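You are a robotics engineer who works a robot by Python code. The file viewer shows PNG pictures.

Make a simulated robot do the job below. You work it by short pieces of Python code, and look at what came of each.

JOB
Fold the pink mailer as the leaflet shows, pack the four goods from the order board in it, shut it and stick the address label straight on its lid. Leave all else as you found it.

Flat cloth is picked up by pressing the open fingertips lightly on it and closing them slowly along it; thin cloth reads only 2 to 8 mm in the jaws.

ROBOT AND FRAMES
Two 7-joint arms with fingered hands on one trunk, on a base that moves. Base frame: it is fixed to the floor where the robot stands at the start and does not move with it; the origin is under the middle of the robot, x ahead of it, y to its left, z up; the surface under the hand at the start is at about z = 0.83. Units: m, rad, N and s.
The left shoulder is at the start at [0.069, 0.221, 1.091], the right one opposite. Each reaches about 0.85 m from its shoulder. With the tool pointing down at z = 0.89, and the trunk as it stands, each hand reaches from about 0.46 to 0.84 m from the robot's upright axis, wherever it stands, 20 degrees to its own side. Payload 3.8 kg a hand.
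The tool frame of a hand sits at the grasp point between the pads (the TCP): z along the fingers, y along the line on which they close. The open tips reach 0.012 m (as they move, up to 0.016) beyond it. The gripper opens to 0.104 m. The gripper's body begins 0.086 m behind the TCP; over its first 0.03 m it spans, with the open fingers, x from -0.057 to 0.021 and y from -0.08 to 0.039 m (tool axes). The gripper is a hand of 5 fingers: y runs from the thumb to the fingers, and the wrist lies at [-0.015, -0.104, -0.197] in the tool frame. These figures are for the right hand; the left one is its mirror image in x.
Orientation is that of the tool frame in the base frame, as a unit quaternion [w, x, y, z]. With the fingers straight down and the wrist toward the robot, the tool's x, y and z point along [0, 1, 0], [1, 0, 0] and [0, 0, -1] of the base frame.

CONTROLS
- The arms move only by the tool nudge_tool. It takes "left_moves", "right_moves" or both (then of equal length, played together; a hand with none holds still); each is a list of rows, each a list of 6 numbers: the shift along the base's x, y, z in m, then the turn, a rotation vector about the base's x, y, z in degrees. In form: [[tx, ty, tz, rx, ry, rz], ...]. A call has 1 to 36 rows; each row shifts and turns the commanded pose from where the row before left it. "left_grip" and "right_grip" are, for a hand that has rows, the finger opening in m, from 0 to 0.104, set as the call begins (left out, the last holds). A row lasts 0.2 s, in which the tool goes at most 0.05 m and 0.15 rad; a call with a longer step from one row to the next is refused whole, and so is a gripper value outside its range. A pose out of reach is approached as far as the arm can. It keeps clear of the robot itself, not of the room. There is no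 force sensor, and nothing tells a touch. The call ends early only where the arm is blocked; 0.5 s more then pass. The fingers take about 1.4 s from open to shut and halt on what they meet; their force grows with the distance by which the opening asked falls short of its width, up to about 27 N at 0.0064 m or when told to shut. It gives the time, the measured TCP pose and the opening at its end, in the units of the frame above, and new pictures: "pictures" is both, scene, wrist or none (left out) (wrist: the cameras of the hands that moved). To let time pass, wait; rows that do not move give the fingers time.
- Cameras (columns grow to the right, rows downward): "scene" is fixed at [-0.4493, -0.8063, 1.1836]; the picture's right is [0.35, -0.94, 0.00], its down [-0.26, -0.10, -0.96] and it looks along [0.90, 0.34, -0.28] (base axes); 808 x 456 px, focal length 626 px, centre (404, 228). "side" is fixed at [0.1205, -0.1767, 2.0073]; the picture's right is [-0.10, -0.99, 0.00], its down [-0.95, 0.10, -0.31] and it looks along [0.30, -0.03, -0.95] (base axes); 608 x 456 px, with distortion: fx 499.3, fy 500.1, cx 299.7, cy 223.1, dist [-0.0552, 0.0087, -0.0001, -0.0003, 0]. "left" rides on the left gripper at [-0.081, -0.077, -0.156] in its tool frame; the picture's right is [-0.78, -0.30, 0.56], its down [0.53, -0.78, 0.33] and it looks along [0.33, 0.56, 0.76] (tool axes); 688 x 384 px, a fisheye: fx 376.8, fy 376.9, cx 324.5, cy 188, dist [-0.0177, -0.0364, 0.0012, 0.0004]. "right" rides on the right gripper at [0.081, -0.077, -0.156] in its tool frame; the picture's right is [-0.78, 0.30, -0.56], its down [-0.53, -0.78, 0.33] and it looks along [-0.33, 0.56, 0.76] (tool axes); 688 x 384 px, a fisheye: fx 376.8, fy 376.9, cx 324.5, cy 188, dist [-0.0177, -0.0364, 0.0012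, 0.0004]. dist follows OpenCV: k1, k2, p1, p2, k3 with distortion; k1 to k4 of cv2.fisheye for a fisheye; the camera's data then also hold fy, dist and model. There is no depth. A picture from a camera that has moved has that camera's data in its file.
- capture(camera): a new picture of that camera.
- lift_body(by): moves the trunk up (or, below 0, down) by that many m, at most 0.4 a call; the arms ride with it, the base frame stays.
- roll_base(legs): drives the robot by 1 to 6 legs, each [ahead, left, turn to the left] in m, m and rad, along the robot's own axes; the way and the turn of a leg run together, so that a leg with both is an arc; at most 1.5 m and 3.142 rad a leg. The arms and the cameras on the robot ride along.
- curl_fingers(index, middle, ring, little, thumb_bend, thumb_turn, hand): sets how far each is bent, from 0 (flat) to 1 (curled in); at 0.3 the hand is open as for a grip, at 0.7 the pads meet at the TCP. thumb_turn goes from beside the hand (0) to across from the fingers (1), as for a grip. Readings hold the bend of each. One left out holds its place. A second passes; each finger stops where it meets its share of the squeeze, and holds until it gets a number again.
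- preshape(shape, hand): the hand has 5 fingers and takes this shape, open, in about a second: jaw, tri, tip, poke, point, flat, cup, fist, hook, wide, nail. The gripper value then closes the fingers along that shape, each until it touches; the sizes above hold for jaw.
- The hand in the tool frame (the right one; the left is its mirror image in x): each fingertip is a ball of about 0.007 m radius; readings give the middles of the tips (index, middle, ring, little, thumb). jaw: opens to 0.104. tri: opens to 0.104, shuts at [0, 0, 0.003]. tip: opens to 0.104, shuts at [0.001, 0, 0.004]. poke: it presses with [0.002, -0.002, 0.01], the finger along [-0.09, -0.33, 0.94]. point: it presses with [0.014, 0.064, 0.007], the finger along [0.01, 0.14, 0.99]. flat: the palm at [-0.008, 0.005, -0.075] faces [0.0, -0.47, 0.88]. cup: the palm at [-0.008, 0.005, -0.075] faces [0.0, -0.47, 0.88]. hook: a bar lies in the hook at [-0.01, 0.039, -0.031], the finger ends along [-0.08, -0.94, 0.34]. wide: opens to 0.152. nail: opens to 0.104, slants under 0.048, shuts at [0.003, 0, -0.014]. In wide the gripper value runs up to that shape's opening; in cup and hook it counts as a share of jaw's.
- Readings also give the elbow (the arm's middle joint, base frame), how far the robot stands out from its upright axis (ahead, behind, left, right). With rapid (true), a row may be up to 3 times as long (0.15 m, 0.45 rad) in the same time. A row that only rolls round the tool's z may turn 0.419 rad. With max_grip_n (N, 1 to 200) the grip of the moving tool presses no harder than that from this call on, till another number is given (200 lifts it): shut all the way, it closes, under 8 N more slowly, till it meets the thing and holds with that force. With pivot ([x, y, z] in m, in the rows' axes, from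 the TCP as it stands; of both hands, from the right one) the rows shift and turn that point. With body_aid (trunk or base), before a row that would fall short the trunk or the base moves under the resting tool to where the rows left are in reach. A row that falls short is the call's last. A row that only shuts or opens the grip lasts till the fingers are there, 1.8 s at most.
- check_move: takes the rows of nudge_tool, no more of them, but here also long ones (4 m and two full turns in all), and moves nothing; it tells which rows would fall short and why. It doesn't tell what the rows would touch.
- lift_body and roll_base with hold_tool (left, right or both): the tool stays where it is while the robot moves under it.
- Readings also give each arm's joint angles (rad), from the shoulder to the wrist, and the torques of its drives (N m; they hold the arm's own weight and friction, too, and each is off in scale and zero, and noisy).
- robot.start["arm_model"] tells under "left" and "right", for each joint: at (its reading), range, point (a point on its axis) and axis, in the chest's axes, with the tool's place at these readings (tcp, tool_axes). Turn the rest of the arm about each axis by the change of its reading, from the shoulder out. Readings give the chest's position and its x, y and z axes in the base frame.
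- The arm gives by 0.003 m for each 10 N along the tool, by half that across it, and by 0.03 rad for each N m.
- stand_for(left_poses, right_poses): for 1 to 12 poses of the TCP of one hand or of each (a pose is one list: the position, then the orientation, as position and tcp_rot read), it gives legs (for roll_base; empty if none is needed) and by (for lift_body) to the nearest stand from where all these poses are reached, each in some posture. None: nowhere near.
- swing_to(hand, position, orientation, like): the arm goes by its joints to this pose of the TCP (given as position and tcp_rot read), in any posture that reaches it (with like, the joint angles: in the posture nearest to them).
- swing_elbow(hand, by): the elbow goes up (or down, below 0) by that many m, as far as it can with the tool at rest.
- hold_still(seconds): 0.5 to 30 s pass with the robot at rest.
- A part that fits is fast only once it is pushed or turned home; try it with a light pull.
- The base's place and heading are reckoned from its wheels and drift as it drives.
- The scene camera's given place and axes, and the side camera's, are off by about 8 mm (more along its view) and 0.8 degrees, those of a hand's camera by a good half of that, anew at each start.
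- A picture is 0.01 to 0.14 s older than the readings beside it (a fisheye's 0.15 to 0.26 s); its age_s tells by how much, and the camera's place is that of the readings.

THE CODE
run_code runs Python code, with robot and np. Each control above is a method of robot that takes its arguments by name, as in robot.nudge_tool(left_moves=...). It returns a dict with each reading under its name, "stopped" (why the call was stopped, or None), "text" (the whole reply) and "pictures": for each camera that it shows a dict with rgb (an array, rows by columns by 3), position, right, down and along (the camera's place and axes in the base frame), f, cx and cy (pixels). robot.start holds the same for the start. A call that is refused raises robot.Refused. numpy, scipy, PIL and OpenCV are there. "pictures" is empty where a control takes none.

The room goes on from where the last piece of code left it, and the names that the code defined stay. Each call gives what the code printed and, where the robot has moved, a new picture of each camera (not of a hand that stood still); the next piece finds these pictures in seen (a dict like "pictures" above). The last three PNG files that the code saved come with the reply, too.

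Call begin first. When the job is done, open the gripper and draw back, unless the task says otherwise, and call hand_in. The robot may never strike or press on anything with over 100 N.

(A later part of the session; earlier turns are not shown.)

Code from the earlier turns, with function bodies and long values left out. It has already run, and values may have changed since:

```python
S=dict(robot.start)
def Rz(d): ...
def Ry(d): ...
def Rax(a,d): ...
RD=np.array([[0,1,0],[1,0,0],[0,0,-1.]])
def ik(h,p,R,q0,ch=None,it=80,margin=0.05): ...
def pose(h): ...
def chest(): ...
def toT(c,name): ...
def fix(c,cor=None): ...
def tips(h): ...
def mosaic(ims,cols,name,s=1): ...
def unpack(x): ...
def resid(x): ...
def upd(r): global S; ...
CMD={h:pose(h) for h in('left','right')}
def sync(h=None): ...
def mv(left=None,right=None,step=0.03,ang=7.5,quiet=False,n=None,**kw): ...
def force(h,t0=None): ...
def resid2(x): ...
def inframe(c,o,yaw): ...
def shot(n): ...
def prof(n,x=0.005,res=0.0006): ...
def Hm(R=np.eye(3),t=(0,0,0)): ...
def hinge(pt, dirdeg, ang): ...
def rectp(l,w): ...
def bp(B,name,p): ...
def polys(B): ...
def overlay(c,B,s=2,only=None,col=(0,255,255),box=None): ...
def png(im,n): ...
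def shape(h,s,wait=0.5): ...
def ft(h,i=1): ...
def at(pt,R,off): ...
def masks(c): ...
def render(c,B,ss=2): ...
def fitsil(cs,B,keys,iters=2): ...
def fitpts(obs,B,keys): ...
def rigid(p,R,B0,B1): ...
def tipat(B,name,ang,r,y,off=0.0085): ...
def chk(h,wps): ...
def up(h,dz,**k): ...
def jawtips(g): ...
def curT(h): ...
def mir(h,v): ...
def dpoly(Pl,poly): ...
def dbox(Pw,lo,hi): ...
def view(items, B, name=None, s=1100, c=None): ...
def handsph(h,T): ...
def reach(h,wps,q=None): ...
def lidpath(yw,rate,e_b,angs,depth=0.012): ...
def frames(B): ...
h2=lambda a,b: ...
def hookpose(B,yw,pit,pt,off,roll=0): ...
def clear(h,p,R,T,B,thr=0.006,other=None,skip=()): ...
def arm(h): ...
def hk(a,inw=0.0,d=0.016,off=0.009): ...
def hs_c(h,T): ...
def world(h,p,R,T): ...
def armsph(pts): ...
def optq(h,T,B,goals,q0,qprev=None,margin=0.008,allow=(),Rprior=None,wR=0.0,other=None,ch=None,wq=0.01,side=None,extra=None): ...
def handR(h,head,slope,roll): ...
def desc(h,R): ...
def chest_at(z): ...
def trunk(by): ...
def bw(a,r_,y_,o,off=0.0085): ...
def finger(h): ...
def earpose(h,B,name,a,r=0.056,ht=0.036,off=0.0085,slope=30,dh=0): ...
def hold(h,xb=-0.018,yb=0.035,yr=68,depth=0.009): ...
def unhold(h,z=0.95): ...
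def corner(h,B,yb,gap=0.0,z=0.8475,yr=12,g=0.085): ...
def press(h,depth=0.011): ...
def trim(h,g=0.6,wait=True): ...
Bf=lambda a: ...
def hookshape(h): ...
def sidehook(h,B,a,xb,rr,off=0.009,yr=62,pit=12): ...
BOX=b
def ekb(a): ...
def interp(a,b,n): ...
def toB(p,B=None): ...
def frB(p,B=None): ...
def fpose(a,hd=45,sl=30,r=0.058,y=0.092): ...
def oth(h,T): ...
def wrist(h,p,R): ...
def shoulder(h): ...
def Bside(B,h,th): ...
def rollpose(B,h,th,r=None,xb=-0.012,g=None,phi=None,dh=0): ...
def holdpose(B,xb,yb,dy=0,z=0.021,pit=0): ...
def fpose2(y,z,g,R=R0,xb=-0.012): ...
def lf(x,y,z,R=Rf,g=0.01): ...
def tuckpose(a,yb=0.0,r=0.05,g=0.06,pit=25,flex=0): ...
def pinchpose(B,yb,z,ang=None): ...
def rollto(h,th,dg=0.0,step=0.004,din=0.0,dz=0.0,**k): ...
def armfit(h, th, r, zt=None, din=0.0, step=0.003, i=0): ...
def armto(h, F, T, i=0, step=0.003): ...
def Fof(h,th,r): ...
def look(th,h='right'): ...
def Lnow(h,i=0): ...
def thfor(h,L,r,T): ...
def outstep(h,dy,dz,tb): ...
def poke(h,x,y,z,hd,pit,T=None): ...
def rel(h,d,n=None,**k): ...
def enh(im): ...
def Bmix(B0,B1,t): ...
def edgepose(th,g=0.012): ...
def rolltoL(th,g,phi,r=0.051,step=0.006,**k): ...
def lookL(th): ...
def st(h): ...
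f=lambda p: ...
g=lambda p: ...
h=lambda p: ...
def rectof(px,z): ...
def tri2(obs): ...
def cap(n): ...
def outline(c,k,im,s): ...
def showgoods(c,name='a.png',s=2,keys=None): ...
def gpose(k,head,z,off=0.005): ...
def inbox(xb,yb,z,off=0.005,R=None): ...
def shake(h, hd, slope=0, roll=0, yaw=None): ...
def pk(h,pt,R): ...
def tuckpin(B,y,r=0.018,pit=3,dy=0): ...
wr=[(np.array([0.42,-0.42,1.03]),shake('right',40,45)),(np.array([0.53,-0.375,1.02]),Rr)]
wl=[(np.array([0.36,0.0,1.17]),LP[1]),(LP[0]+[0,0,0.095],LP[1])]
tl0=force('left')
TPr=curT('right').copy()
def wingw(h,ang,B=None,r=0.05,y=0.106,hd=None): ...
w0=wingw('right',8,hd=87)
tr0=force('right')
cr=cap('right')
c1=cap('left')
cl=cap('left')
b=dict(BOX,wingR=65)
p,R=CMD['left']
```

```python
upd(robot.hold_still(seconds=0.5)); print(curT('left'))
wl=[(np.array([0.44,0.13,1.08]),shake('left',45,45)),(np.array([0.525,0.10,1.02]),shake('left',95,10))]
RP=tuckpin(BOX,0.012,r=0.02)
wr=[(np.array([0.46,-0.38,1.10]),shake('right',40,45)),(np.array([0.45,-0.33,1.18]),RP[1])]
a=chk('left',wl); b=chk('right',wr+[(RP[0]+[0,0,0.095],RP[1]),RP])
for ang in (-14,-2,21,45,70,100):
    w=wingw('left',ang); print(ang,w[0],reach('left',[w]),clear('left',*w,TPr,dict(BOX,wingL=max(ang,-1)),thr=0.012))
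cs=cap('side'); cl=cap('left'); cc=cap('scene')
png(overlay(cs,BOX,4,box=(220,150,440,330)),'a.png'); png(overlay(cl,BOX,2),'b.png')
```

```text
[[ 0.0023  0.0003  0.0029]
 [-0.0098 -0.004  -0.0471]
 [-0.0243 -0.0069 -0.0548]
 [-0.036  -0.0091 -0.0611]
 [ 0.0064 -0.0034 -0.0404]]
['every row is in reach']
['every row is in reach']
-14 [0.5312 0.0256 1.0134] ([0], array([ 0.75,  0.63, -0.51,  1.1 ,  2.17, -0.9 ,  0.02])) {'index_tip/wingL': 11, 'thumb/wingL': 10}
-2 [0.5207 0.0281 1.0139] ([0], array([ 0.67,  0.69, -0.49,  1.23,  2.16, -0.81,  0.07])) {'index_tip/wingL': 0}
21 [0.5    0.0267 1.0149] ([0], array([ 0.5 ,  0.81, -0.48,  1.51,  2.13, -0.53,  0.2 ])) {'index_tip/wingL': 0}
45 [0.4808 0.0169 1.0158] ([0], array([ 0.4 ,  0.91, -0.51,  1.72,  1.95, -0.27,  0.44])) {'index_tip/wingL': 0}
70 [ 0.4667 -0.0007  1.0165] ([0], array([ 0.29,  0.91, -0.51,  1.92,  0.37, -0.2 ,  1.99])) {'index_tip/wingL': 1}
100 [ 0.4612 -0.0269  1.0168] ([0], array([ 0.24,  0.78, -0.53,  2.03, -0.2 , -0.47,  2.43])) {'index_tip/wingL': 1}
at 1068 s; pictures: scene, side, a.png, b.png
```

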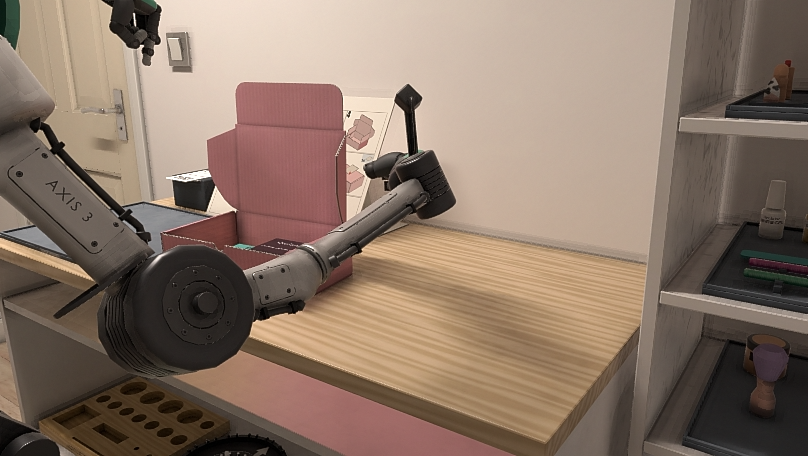

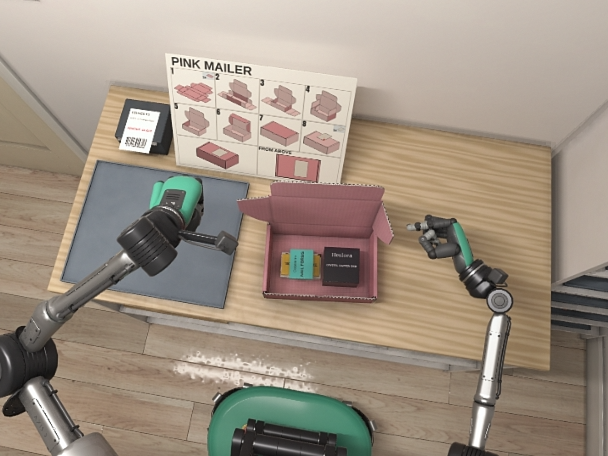

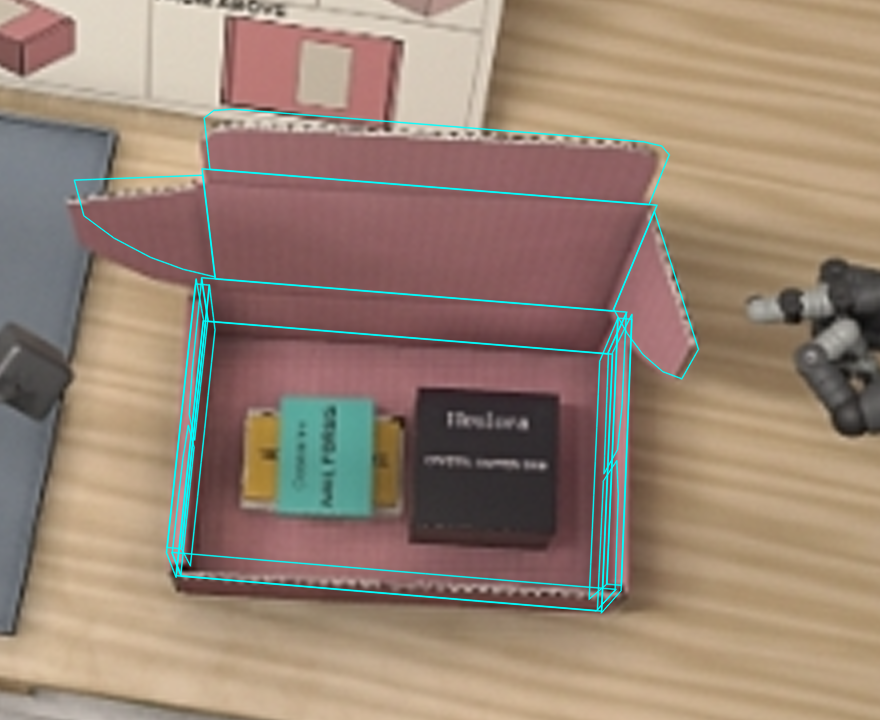

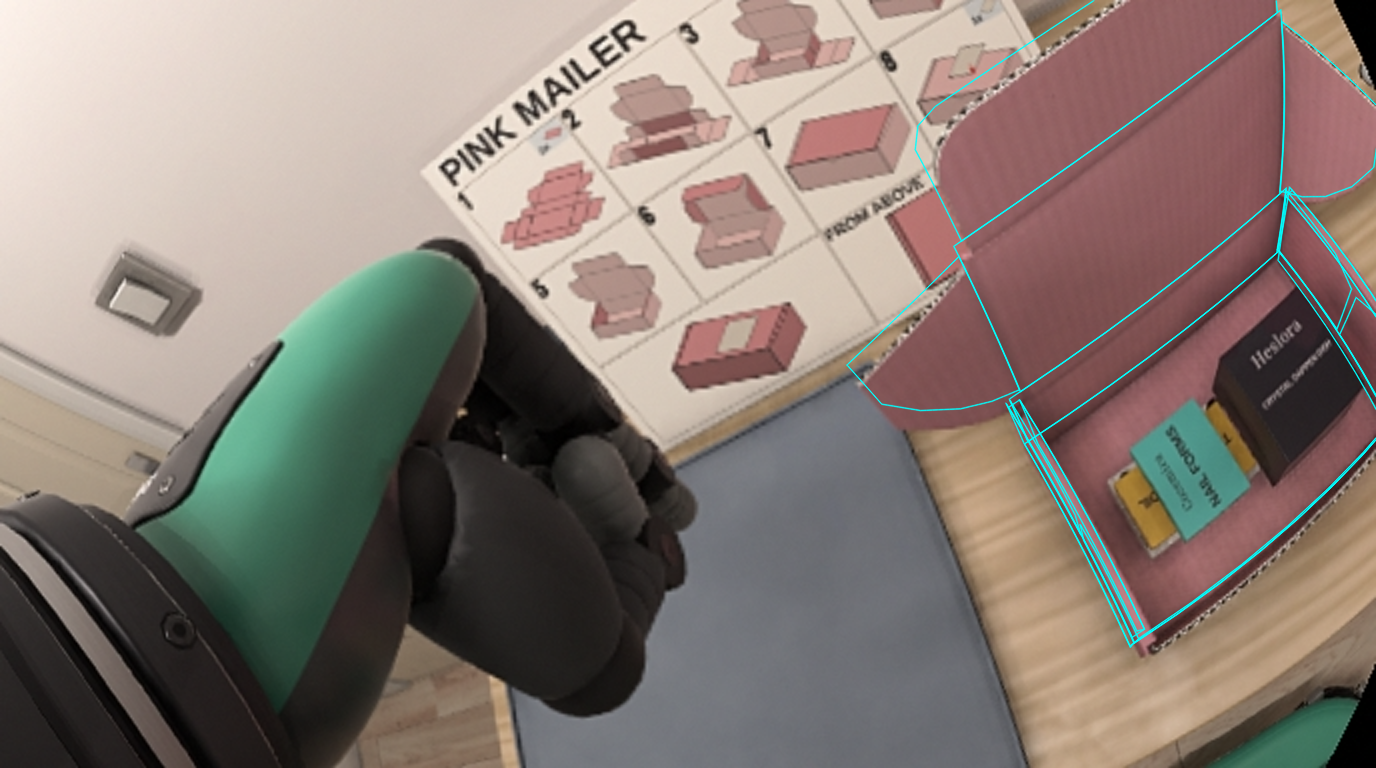

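```python
def sp(X,Y,o=(220,150),s=4): return ((X+0.5)/s-0.5+o[0],(Y+0.5)/s-0.5+o[1])
def hp(X,Y,s=2): return ((X+0.5)/s-0.5,(Y+0.5)/s-0.5)
obs=[(cs,'wingL',(0.069,-0.122),sp(70,203)),(cs,'lid',(0.155,0.115),sp(203,180)),(cs,'lid',(0.155,-0.115),sp(655,207)),(cs,'wingR',(0.069,0.122),sp(697,350)),
(cs,'front',(0.08,-0.123),sp(174,577)),(cs,'front',(0.08,0.123),sp(620,596)),
(cl,'wingL',(0.069,-0.122),hp(861,384)),(cl,'lid',(0.155,0.115),hp(966,254)),(cl,'lid',(0.155,-0.115),hp(1283,22)),(cl,'front',(0.08,-0.123),hp(1148,650))]
B2=fitpts(obs,BOX,['x','y','yaw','lid','wingL','wingR','front'])
B3=fitpts(obs,BOX,['x','y','yaw','lid','wingL','wingR'])
for sl,h1 in [(10,60),(25,75),(30,85)]:
    ws=[]
    for ang in (-14,-2,21,45,70,100):
        hd=np.interp(ang,[-10,100],[100,h1]); ws.append(pk('left',tipat(B3,'wingL',ang,0.05,-0.106),shake('left',hd,sl)))
    q=np.array(S['left_joint angles'])
    for w in ws:
        q,e=ik('left',*w,q); print(sl,h1,round(e*1000),q.round(2))
```

```text
{'x': 0.4658, 'y': -0.1459, 'yaw': 4.6629, 'lid': 11.3366, 'wingL': 7.5607, 'wingR': 65.8735, 'front': 62.1339} res [ 1.1 -0.3 -0.3  0.2  0.5  1.1 -0.3 -0.8  0.6 -1.4 -0.5  1.5  0.2  0.  -1.4  1.6  0.9 -3.4  0.3 -0.2]
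{'x': 0.4288, 'y': -0.149, 'yaw': 4.7157, 'lid': -2.4052, 'wingL': 2.0901, 'wingR': 67.3774} res [ 0.6 -0.1 -0.3 -0.   0.6  0.8  0.4  1.3  0.3 -1.9  0.2  1.  -0.7  0.5 -1.8  0.6  0.8 -4.8  1.1 -0.1]
10 60 0 [ 0.75  0.64 -0.51  1.1   2.19 -0.93  0.  ]
10 60 0 [ 0.66  0.69 -0.49  1.23  2.19 -0.84  0.05]
10 60 0 [ 0.49  0.81 -0.47  1.52  2.15 -0.56  0.18]
10 60 0 [ 0.41  0.96 -0.57  1.75  2.04 -0.22  0.39]
10 60 0 [ 0.75  1.16 -1.12  1.94  2.38  0.26  0.26]
10 60 0 [ 0.92  1.1  -1.35  2.05  2.59  0.66  0.08]
25 75 0 [ 0.83  0.74 -0.63  1.23  1.97 -0.87  0.15]
25 75 0 [ 0.77  0.79 -0.62  1.33  1.96 -0.81  0.2 ]
25 75 0 [ 0.67  0.91 -0.63  1.54  1.9  -0.64  0.36]
25 75 0 [ 0.64  1.03 -0.7   1.73  1.74 -0.44  0.64]
25 75 0 [ 0.67  1.11 -0.83  1.88  1.22 -0.31  1.24]
25 75 0 [ 0.5   0.98 -0.65  2.    0.64 -0.48  1.71]
30 85 0 [ 0.86  0.76 -0.66  1.27  1.88 -0.87  0.2 ]
30 85 0 [ 0.82  0.81 -0.66  1.35  1.88 -0.83  0.25]
30 85 0 [ 0.74  0.91 -0.66  1.52  1.84 -0.71  0.37]
30 85 0 [ 0.69  1.   -0.69  1.68  1.74 -0.59  0.55]
30 85 0 [ 0.69  1.05 -0.76  1.81  1.54 -0.48  0.82]
30 85 0 [ 0.72  1.04 -0.83  1.9   1.15 -0.45  1.23]
at 1068 s; pictures: none, as the robot has not moved
```

```python
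BOX['x']=0.4345
BOX=fitpts([o for o in obs if o[1]!='front'],BOX,['y','yaw','lid','wingL','wingR']); BOX['tuck']=2
def wingw(h,ang,B=None,r=0.05,y=0.106,hd=None,sl=None):
    B=B or BOX; k='wingR' if h=='right' else 'wingL'
    if hd is None: hd=np.interp(ang,[-10,21,45,70,98,130],[98,87,80,70,60,60]) if h=='right' else np.interp(ang,[-10,100],[102,85])
    if sl is None: sl=10 if h=='right' else 30
    return pk(h,tipat(B,k,ang,r,y if h=='right' else -y),shake(h,hd,sl))
for ang in (-14,2,21,45,70,100):
    w=wingw('left',ang); print(ang,w[0],clear('left',*w,TPr,dict(BOX,wingL=max(ang,2)),thr=0.012,other=('right',*RP,jawtips(0.004))))
RP=tuckpin(BOX,0.012,r=0.02,dy=0)
wl=[(np.array([0.44,0.13,1.08]),shake('left',45,55)),(np.array([0.527,0.09,1.02]),shake('left',102,30))]
wr=[(np.array([0.46,-0.38,1.10]),shake('right',40,45)),(np.array([0.45,-0.33,1.18]),RP[1])]
mv(left=wl,right=wr,step=0.03,ang=7)
shape('right','jaw',0.5)
mv(right=[(RP[0]+[0,0,0.095],RP[1])],right_grip=0.05,max_grip_n=200); trim('right',0.6); trim('left',0.6,False)
cr=cap('right'); cl=cap('left')
png(overlay(cr,BOX,2),'a.png'); png(overlay(cl,BOX,2),'b.png'); print(S['left_joint angles'],S['right_joint angles'])
```

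```text
{'y': -0.1494, 'yaw': 4.9756, 'lid': -0.2699, 'wingL': 2.4285, 'wingR': 67.8479} res [ 0.8 -0.1 -0.2  0.2  0.9  0.5  0.3  0.9 -0.3  0.2 -1.1  0.6  0.7 -5.4]
-14 [0.5246 0.0248 1.0152] {'thumb/wingL': 8}
2 [0.5106 0.0275 1.0157] {'index_tip/wingL': 0, 'thumb_tip/wingL': 9}
21 [0.4938 0.0254 1.0162] {'index_tip/wingL': 0}
45 [0.4749 0.0154 1.0168] {'index_tip/wingL': 0}
70 [ 0.4614 -0.0022  1.0172] {'index_tip/wingL': 1}
100 [ 0.4567 -0.0281  1.0174] {'index/wingL': 11, 'index_tip/wingL': 1}
left [0.5304 0.0893 1.0222] err mm [ 3.4 -0.7  2.2] ang 0.23 gap 0.0
right [ 0.4494 -0.3303  1.1815] err mm [-0.6 -0.3  1.5] ang 0.44 gap 0.0
right [ 0.5159 -0.1302  1.1792] err mm [-3.  -0.3 -1.2] ang 0.42 gap 0.0501
[0.932, 0.812, -0.675, 1.098, 2.032, -1.0, 0.038] [1.517, 0.11, -0.913, 1.248, 0.682, -1.634, 0.721]
at 1076 s; pictures: scene, right, left, side, a.png, b.png
```

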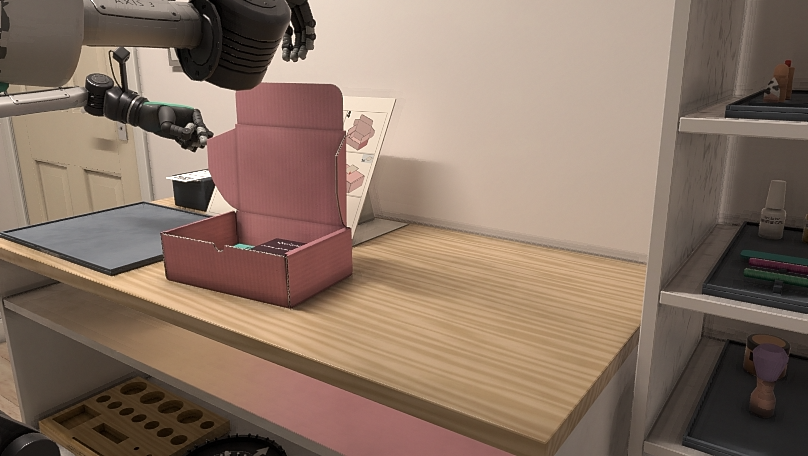

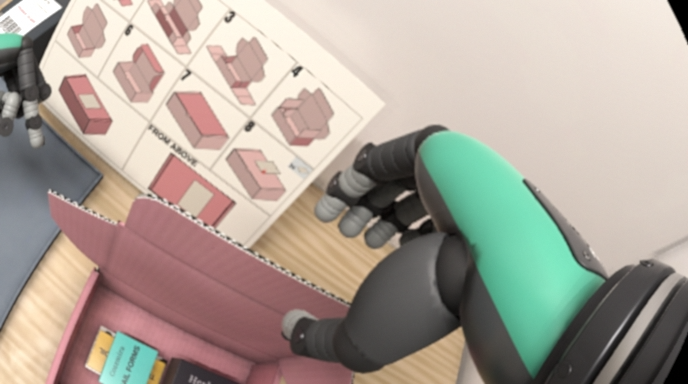

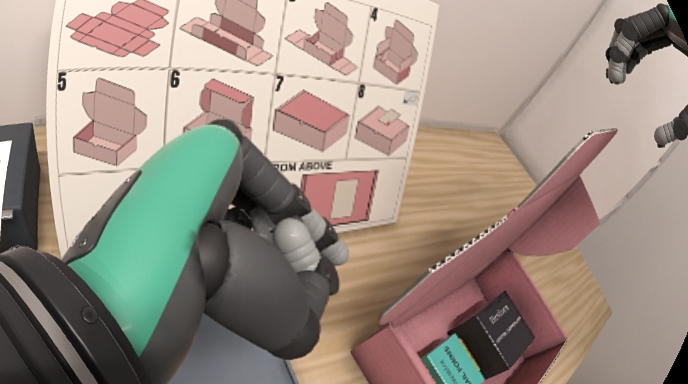

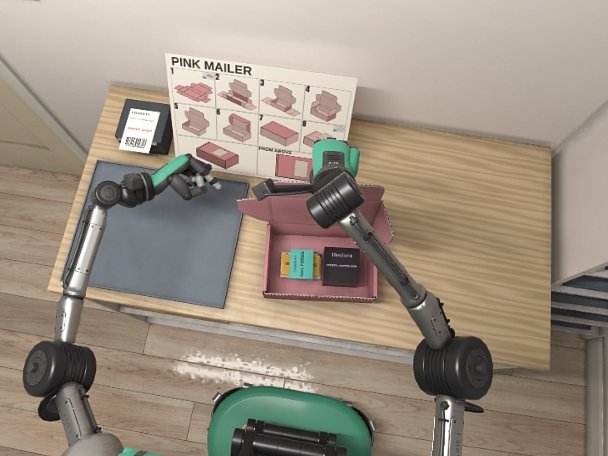

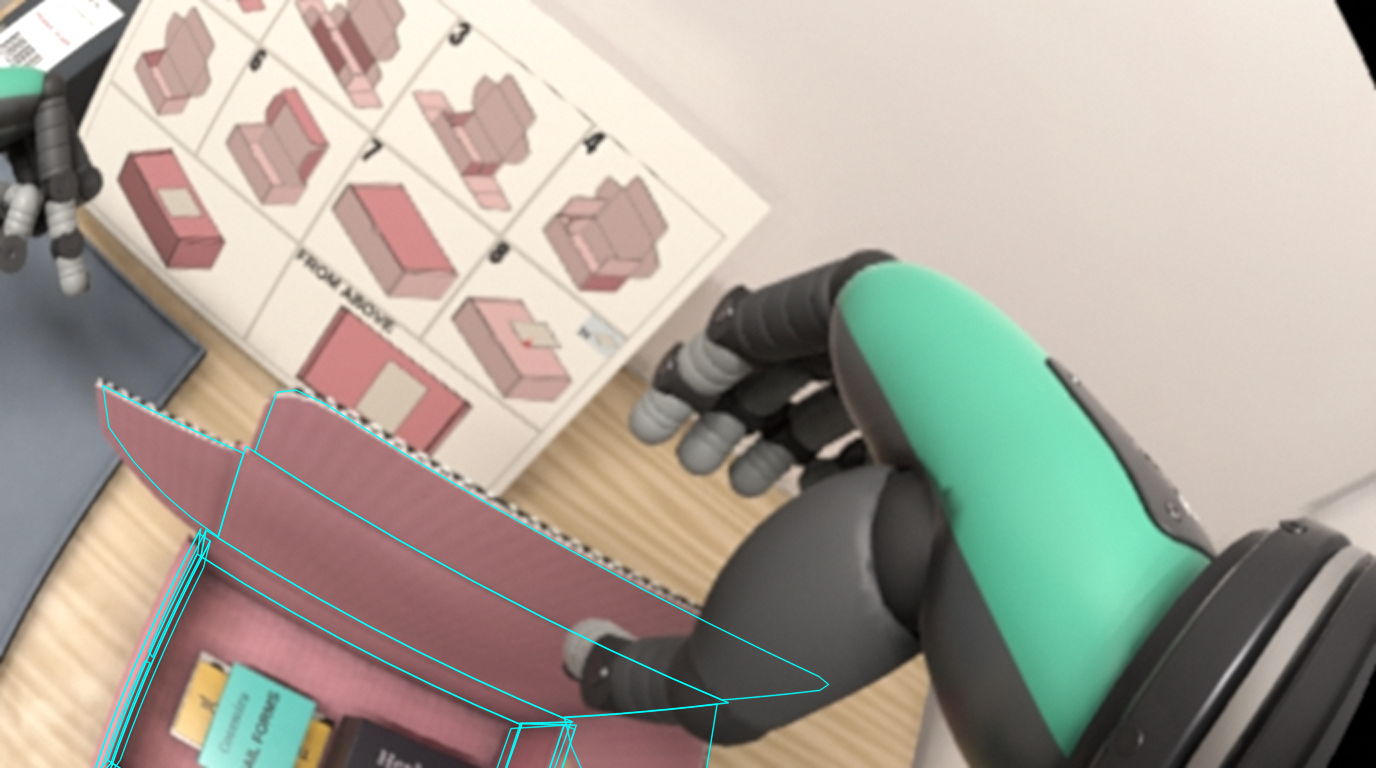

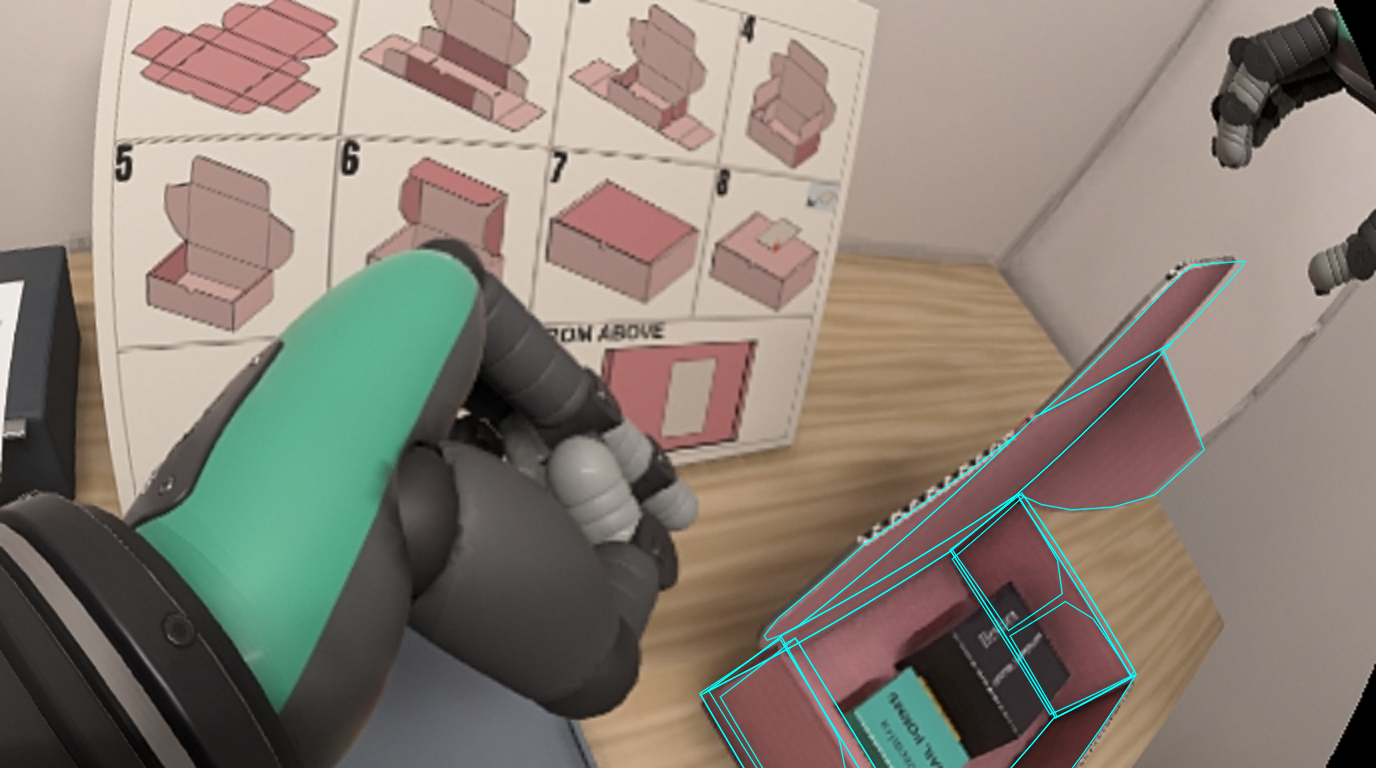

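```python
RP=(RP[0]+[0.001,0,0],RP[1])
mv(right=[RP],step=0.015); trim('right',0.6)
r=upd(robot.nudge_tool(right_moves=[[0]*6]*4,right_grip=0.02,max_grip_n=20)); tr0=force('right')
r=upd(robot.nudge_tool(right_moves=[[0]*6]*5,right_grip=0.0,max_grip_n=20)); print(S['right_finger_gap'],S['right_bend'],force('right',tr0).round(1))
for i in range(3):
    rel('right',[0,0,-0.002]); print(pose('right')[0],force('right',tr0).round(1))
w0=wingw('left',-14)
mv(left=[w0],step=0.012); trim('left',0.6); tl0=force('left')
c1=cap('right')
mv(left=[wingw('left',a) for a in (0,10,21,30,40,50,60)],step=0.005,ang=3); print(force('right',tr0).round(1),force('left',tl0).round(1))
cr=cap('right'); cl=cap('left'); b=dict(BOX,wingL=60)
png(overlay(cr,b,2),'a.png'); png(overlay(cl,b,2),'b.png')
```

```text
right [ 0.5216 -0.1297  1.0844] err mm [ 1.7  0.3 -1. ] ang 0.33 gap 0.0501
0.0 [0.7, 0.71, 0.71, 0.71, 0.69, 1.0] [-0.1  1.1  0.1]
[ 0.521  -0.1296  1.0842] [0.4 2.2 0.8]
[ 0.5213 -0.1307  1.0852] [-0.2 -2.5  3.5]
[ 0.5207 -0.1317  1.0847] [-1.8 -4.1  6.3]
left [0.5207 0.0237 1.0147] err mm [-3.9 -1.1 -0.5] ang 0.18 gap 0.0
left [0.4666 0.0053 1.0165] err mm [ 0.8 -0.3 -0.6] ang 0.11 gap 0.0
[-3.2 -1.7  5.7] [ 4.  -3.3  0.4]
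at 1090 s; pictures: scene, right, left, side, a.png, b.png
```

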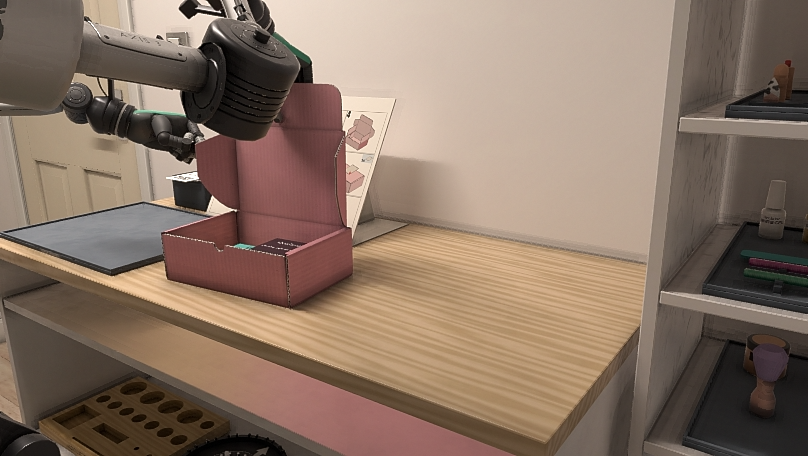

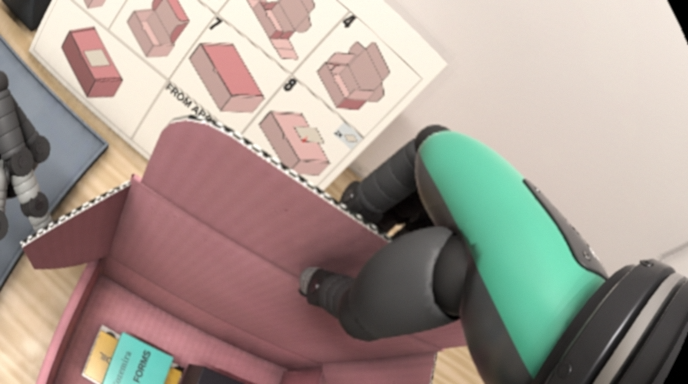

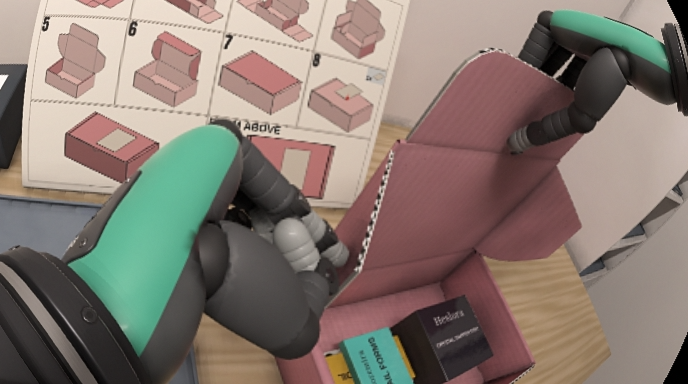

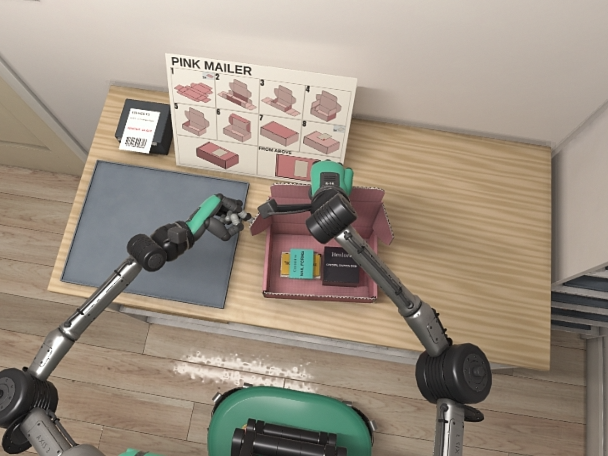

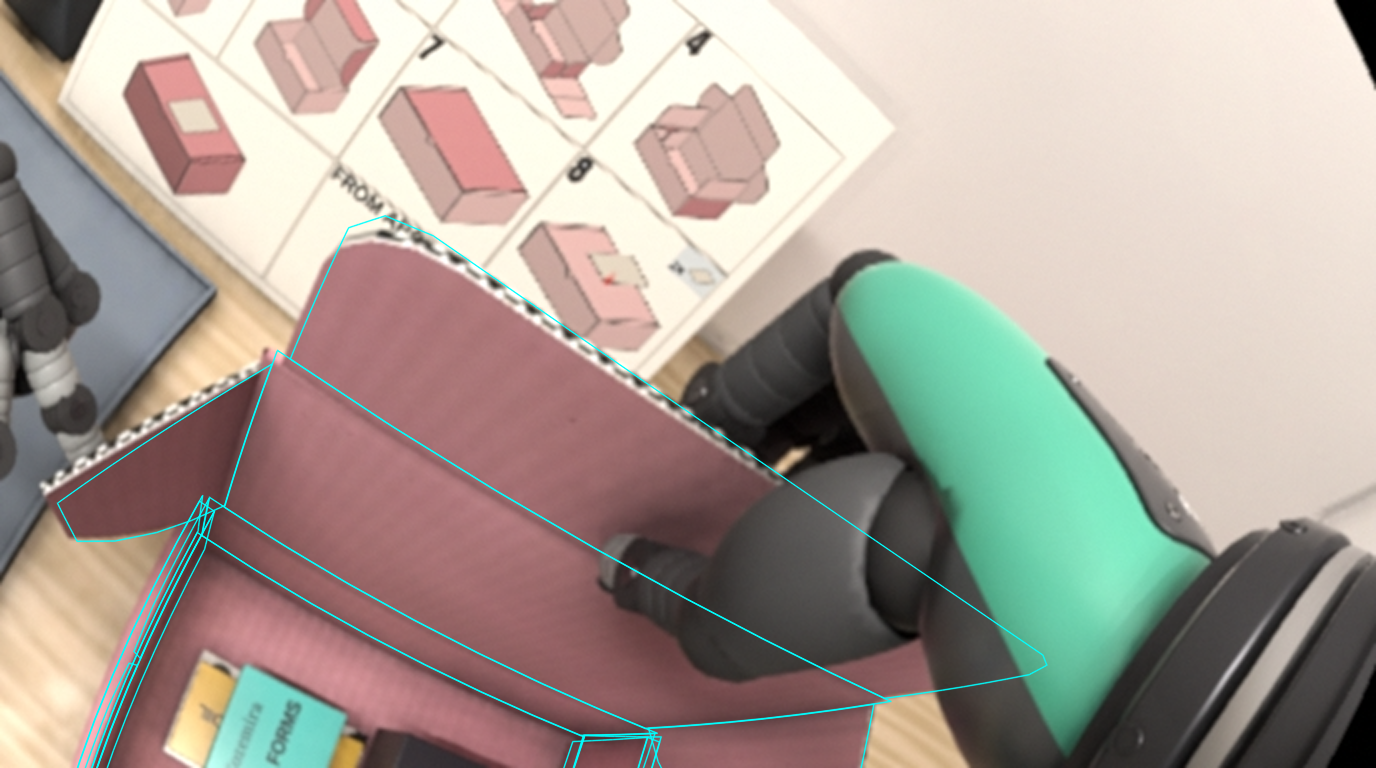

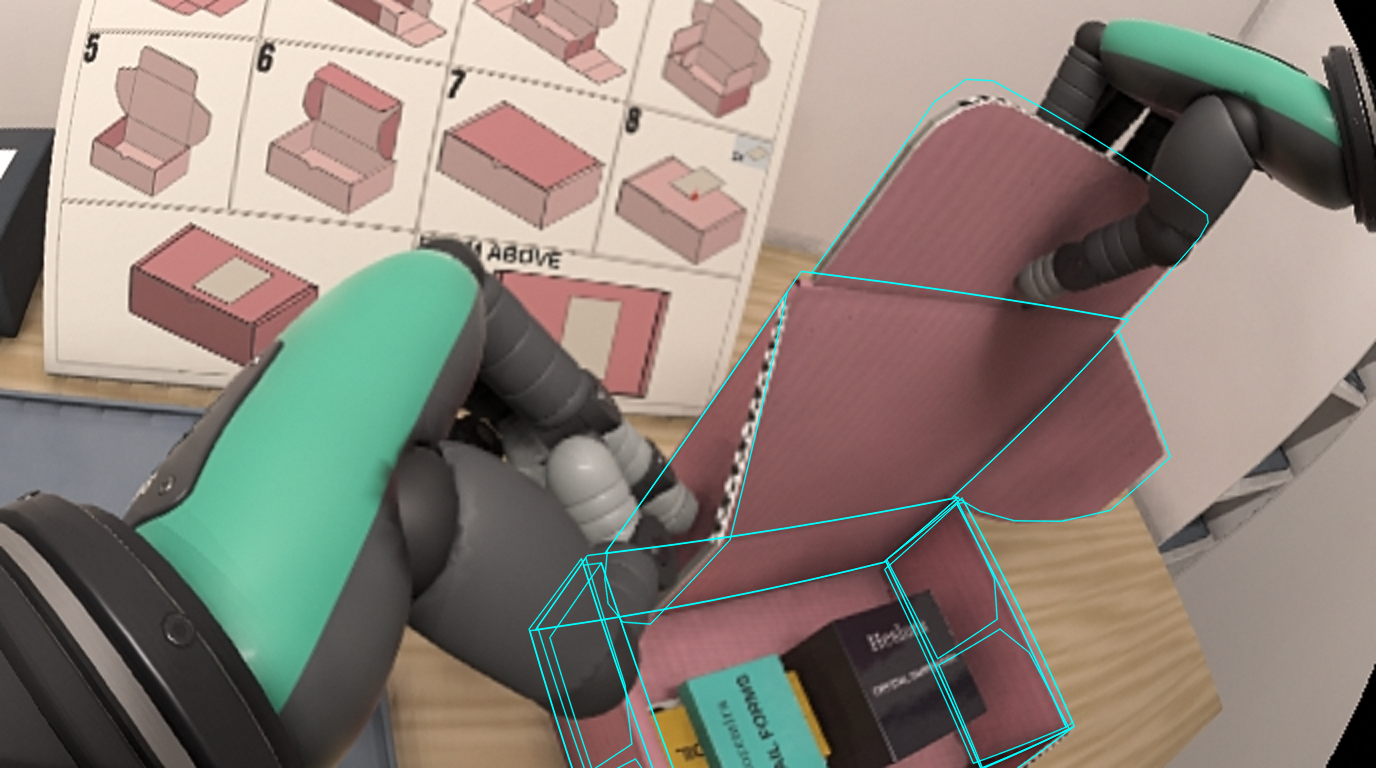

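```python
mv(left=[wingw('left',a) for a in (70,80,90,98,103)],step=0.005,ang=3)
c1=cap('right'); b=dict(BOX,wingL=100)
png(overlay(c1,b,2),'a.png')
mv(left=[wingw('left',a) for a in (90,75,60,48)],step=0.008,ang=3,quiet=True)
p,R=CMD['left']; mv(left=[(p+[0.0,0.03,0],R)],quiet=True)
cr=cap('right'); b=dict(BOX,wingL=66); png(overlay(cr,b,2),'b.png')
```

```text
left [ 0.4565 -0.0297  1.018 ] err mm [-0.5  1.   0.6] ang 0.26 gap 0.0
at 1096 s; pictures: scene, left, side, a.png, b.png
```

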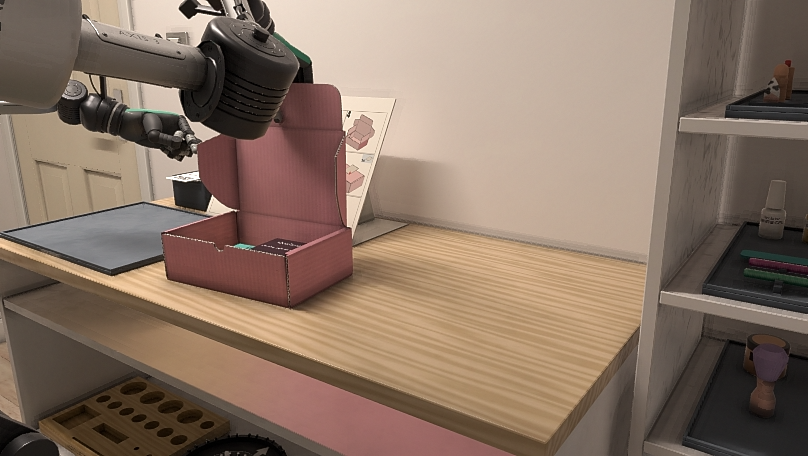

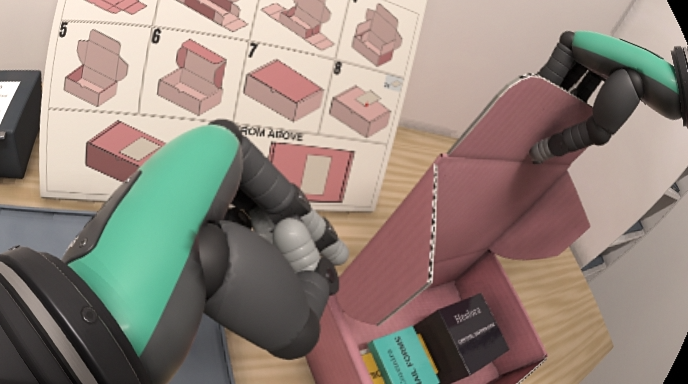

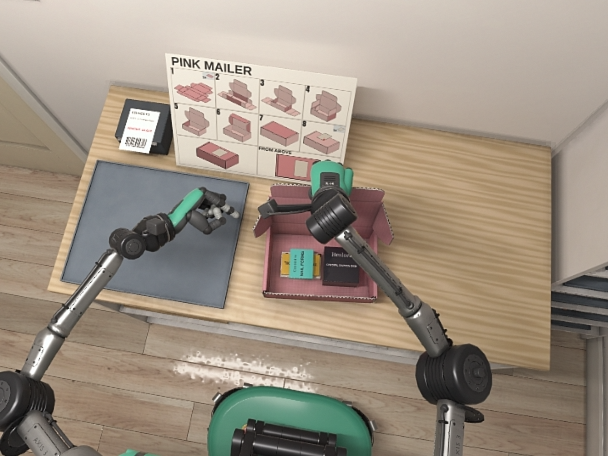

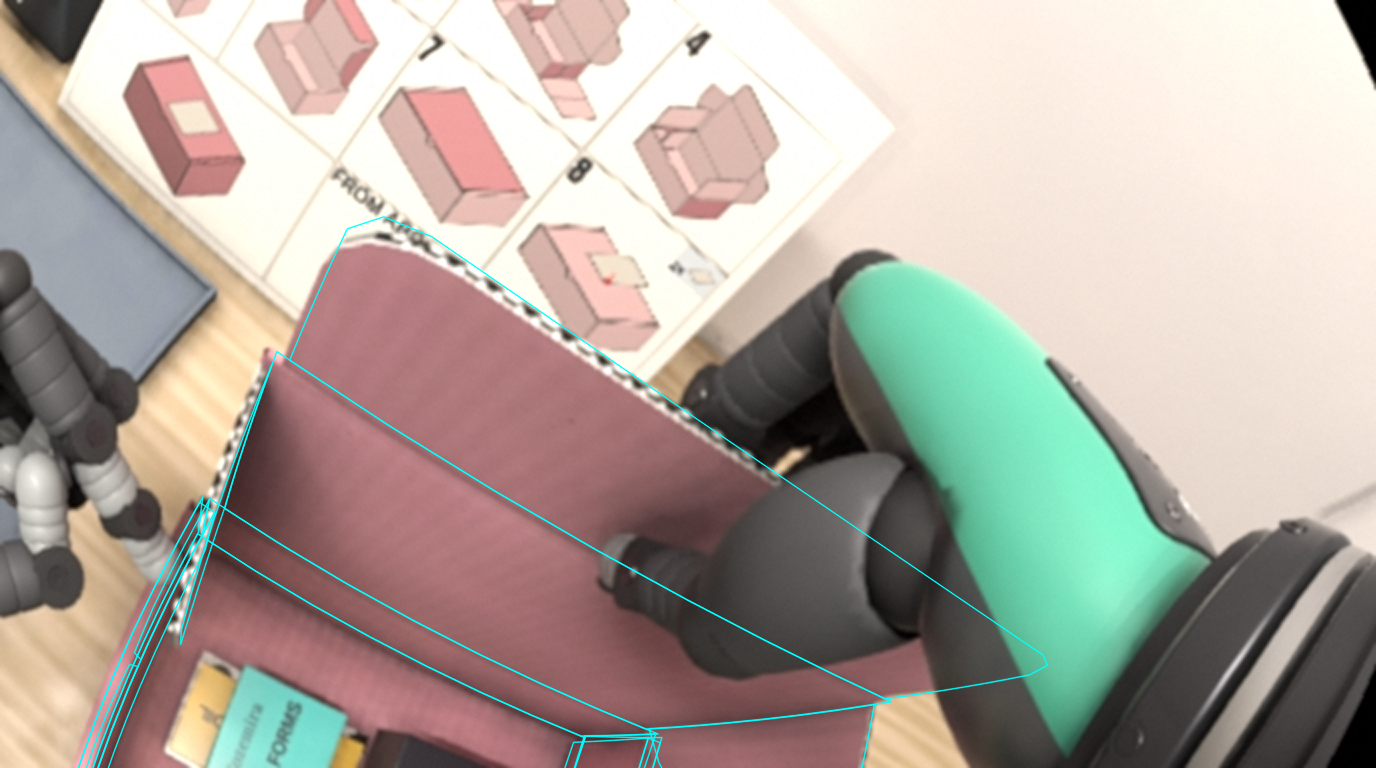

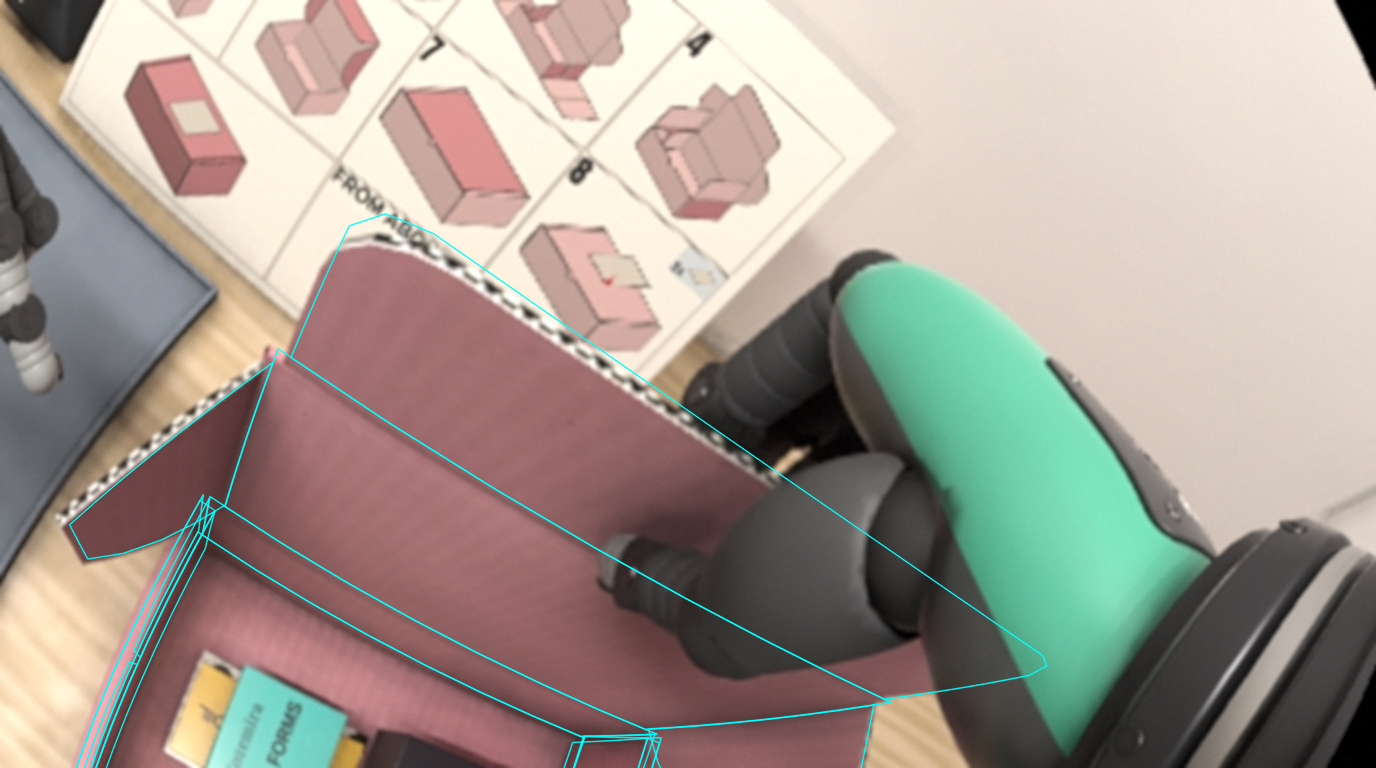

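```python
BOX['wingL']=65; BOX['y']+=0.0015
rel('right',[0,0,0.006]); upd(robot.nudge_tool(right_moves=[[0]*6]*4,right_grip=0.05))
p,R=CMD['right']; mv(right=[(p+[0,0,0.11],R)],step=0.03,quiet=True,max_grip_n=200)
shape('right','poke',0.7); print(curT('right'))
LS=pk('left',bp(BOX,'lid',(0.127,0.0,0.0085)),shake('left',25,-12))
def tuckw(ang,B=None,y=-0.005):
    B=B or BOX; r=np.interp(ang,[-20,0,100],[0.057,0.057,0.052])
    return pk('right',tipat(B,'tuck',ang,r,y),Rz(B['yaw']+10)@Ry(np.interp(ang,[0,60],[6,-5]))@RD)
print(clear('left',*LS,TPr,dict(BOX,tuck=100),thr=0.012))
for a in (-15,0,20,45,70,100):
    w=tuckw(a); print(a,w[0],clear('right',*w,TPr,dict(BOX,tuck=max(a,2)),thr=0.012,other=('left',*LS,TPr)))
wl=[(frB([-0.08,0.19,0.20]),shake('left',60,15)),(frB([-0.06,0.05,0.21]),shake('left',35,0)),(LS[0]-Rz(BOX['yaw'])[:,0]*0.04,LS[1]),LS]
chk('left',wl); chk('right',[tuckw(a) for a in (-15,0,45,100)])
pp=CMD['left']
for w in wl:
    for q in interp(pp,w,4):
        d=clear('left',*q,TPr,BOX,thr=0.012)
        if d: print(q[0],d)
    pp=w
view([('left',*LS,TPr),('right',*tuckw(100),TPr)],dict(BOX,tuck=100),'a.png',c=[0.45,-0.17,1.06])
```

```text
[[ 0.004  -0.008  -0.0002]
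 [-0.0087 -0.0035 -0.0464]
 [-0.0254 -0.0065 -0.0548]
 [-0.0366 -0.0089 -0.062 ]
 [ 0.0151  0.009  -0.0387]]
{'index/lid': 8, 'index_tip/lid': 1}
-15 [ 0.5457 -0.1458  1.1197] {}
0 [ 0.5314 -0.147   1.1243] {'index_tip/tuck': 2}
20 [ 0.5116 -0.1488  1.1235] {'index_tip/tuck': 0}
45 [ 0.4897 -0.1507  1.1133] {'index_tip/tuck': 0}
70 [ 0.4744 -0.1521  1.0953] {'index_tip/tuck': 0}
100 [ 0.4683 -0.1526  1.0685] {'index_tip/tuck': 0, 'index_tip/other': 4}
['every row is in reach']
['every row is in reach']
[ 0.4979 -0.1418  1.0344] {'index_tip/lid': 11}
[ 0.5078 -0.1409  1.0344] {'index/lid': 8, 'index_tip/lid': 1}
at 1102 s; pictures: scene, right, side, a.png
```

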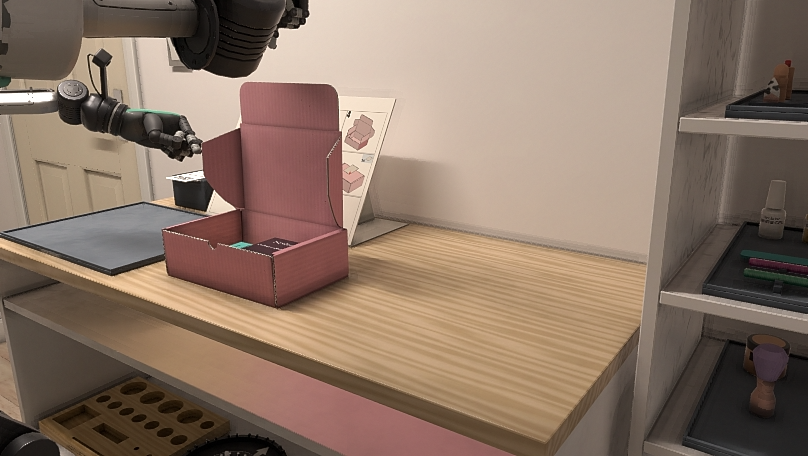

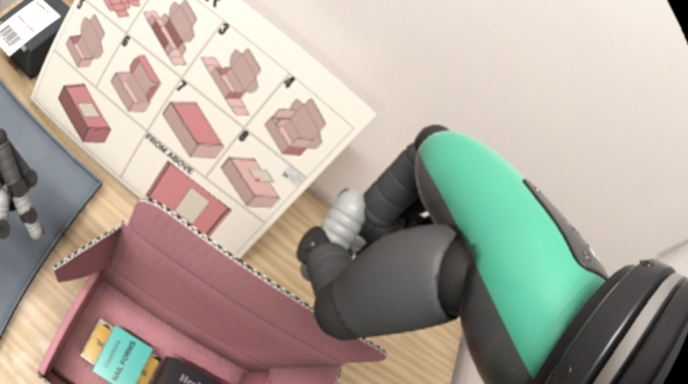

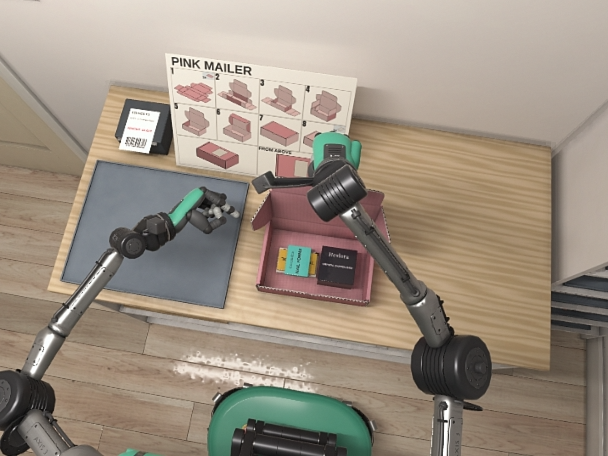

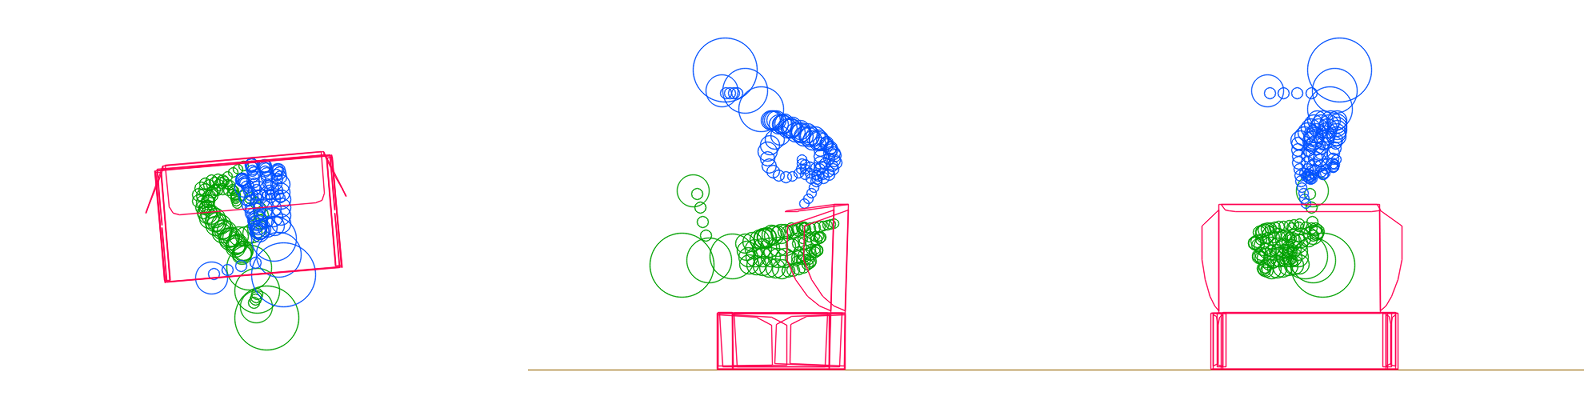

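```python
p,R=CMD['right']; mv(right=[(p+[0,0,0.015],R)],quiet=True)
shape('right','jaw',0.7); shape('right','poke',0.7); print(curT('right'))
cs=cap('side'); cc=cap('scene'); cl=cap('left'); cr=cap('right')
B0=dict(BOX,yaw=0,y=BOX['y']+0.005)
BOX=fitsil([cs,cc,cl,cr],B0,['x','y','yaw','lid','tuck','wingL','wingR'])
png(overlay(cs,BOX,4,box=(220,150,440,330)),'a.png'); png(overlay(cc,BOX,4,box=(140,60,380,320)),'b.png'); mosaic([overlay(cl,BOX,2),overlay(cr,BOX,2)],1,'c.png',0.8)
```

```text
[[ 0.0015 -0.0007  0.0027]
 [-0.0092 -0.0041 -0.0477]
 [-0.0249 -0.0061 -0.0553]
 [-0.0383 -0.0086 -0.0618]
 [ 0.0061 -0.0029 -0.0409]]
{'x': 0.4382, 'y': -0.1391, 'yaw': 0.3196, 'lid': 2.3113, 'tuck': -1.5508, 'wingL': 65.3288, 'wingR': 68.3562} it 24 err 12504.8
at 1107 s; pictures: scene, right, side, a.png, b.png, c.png
```

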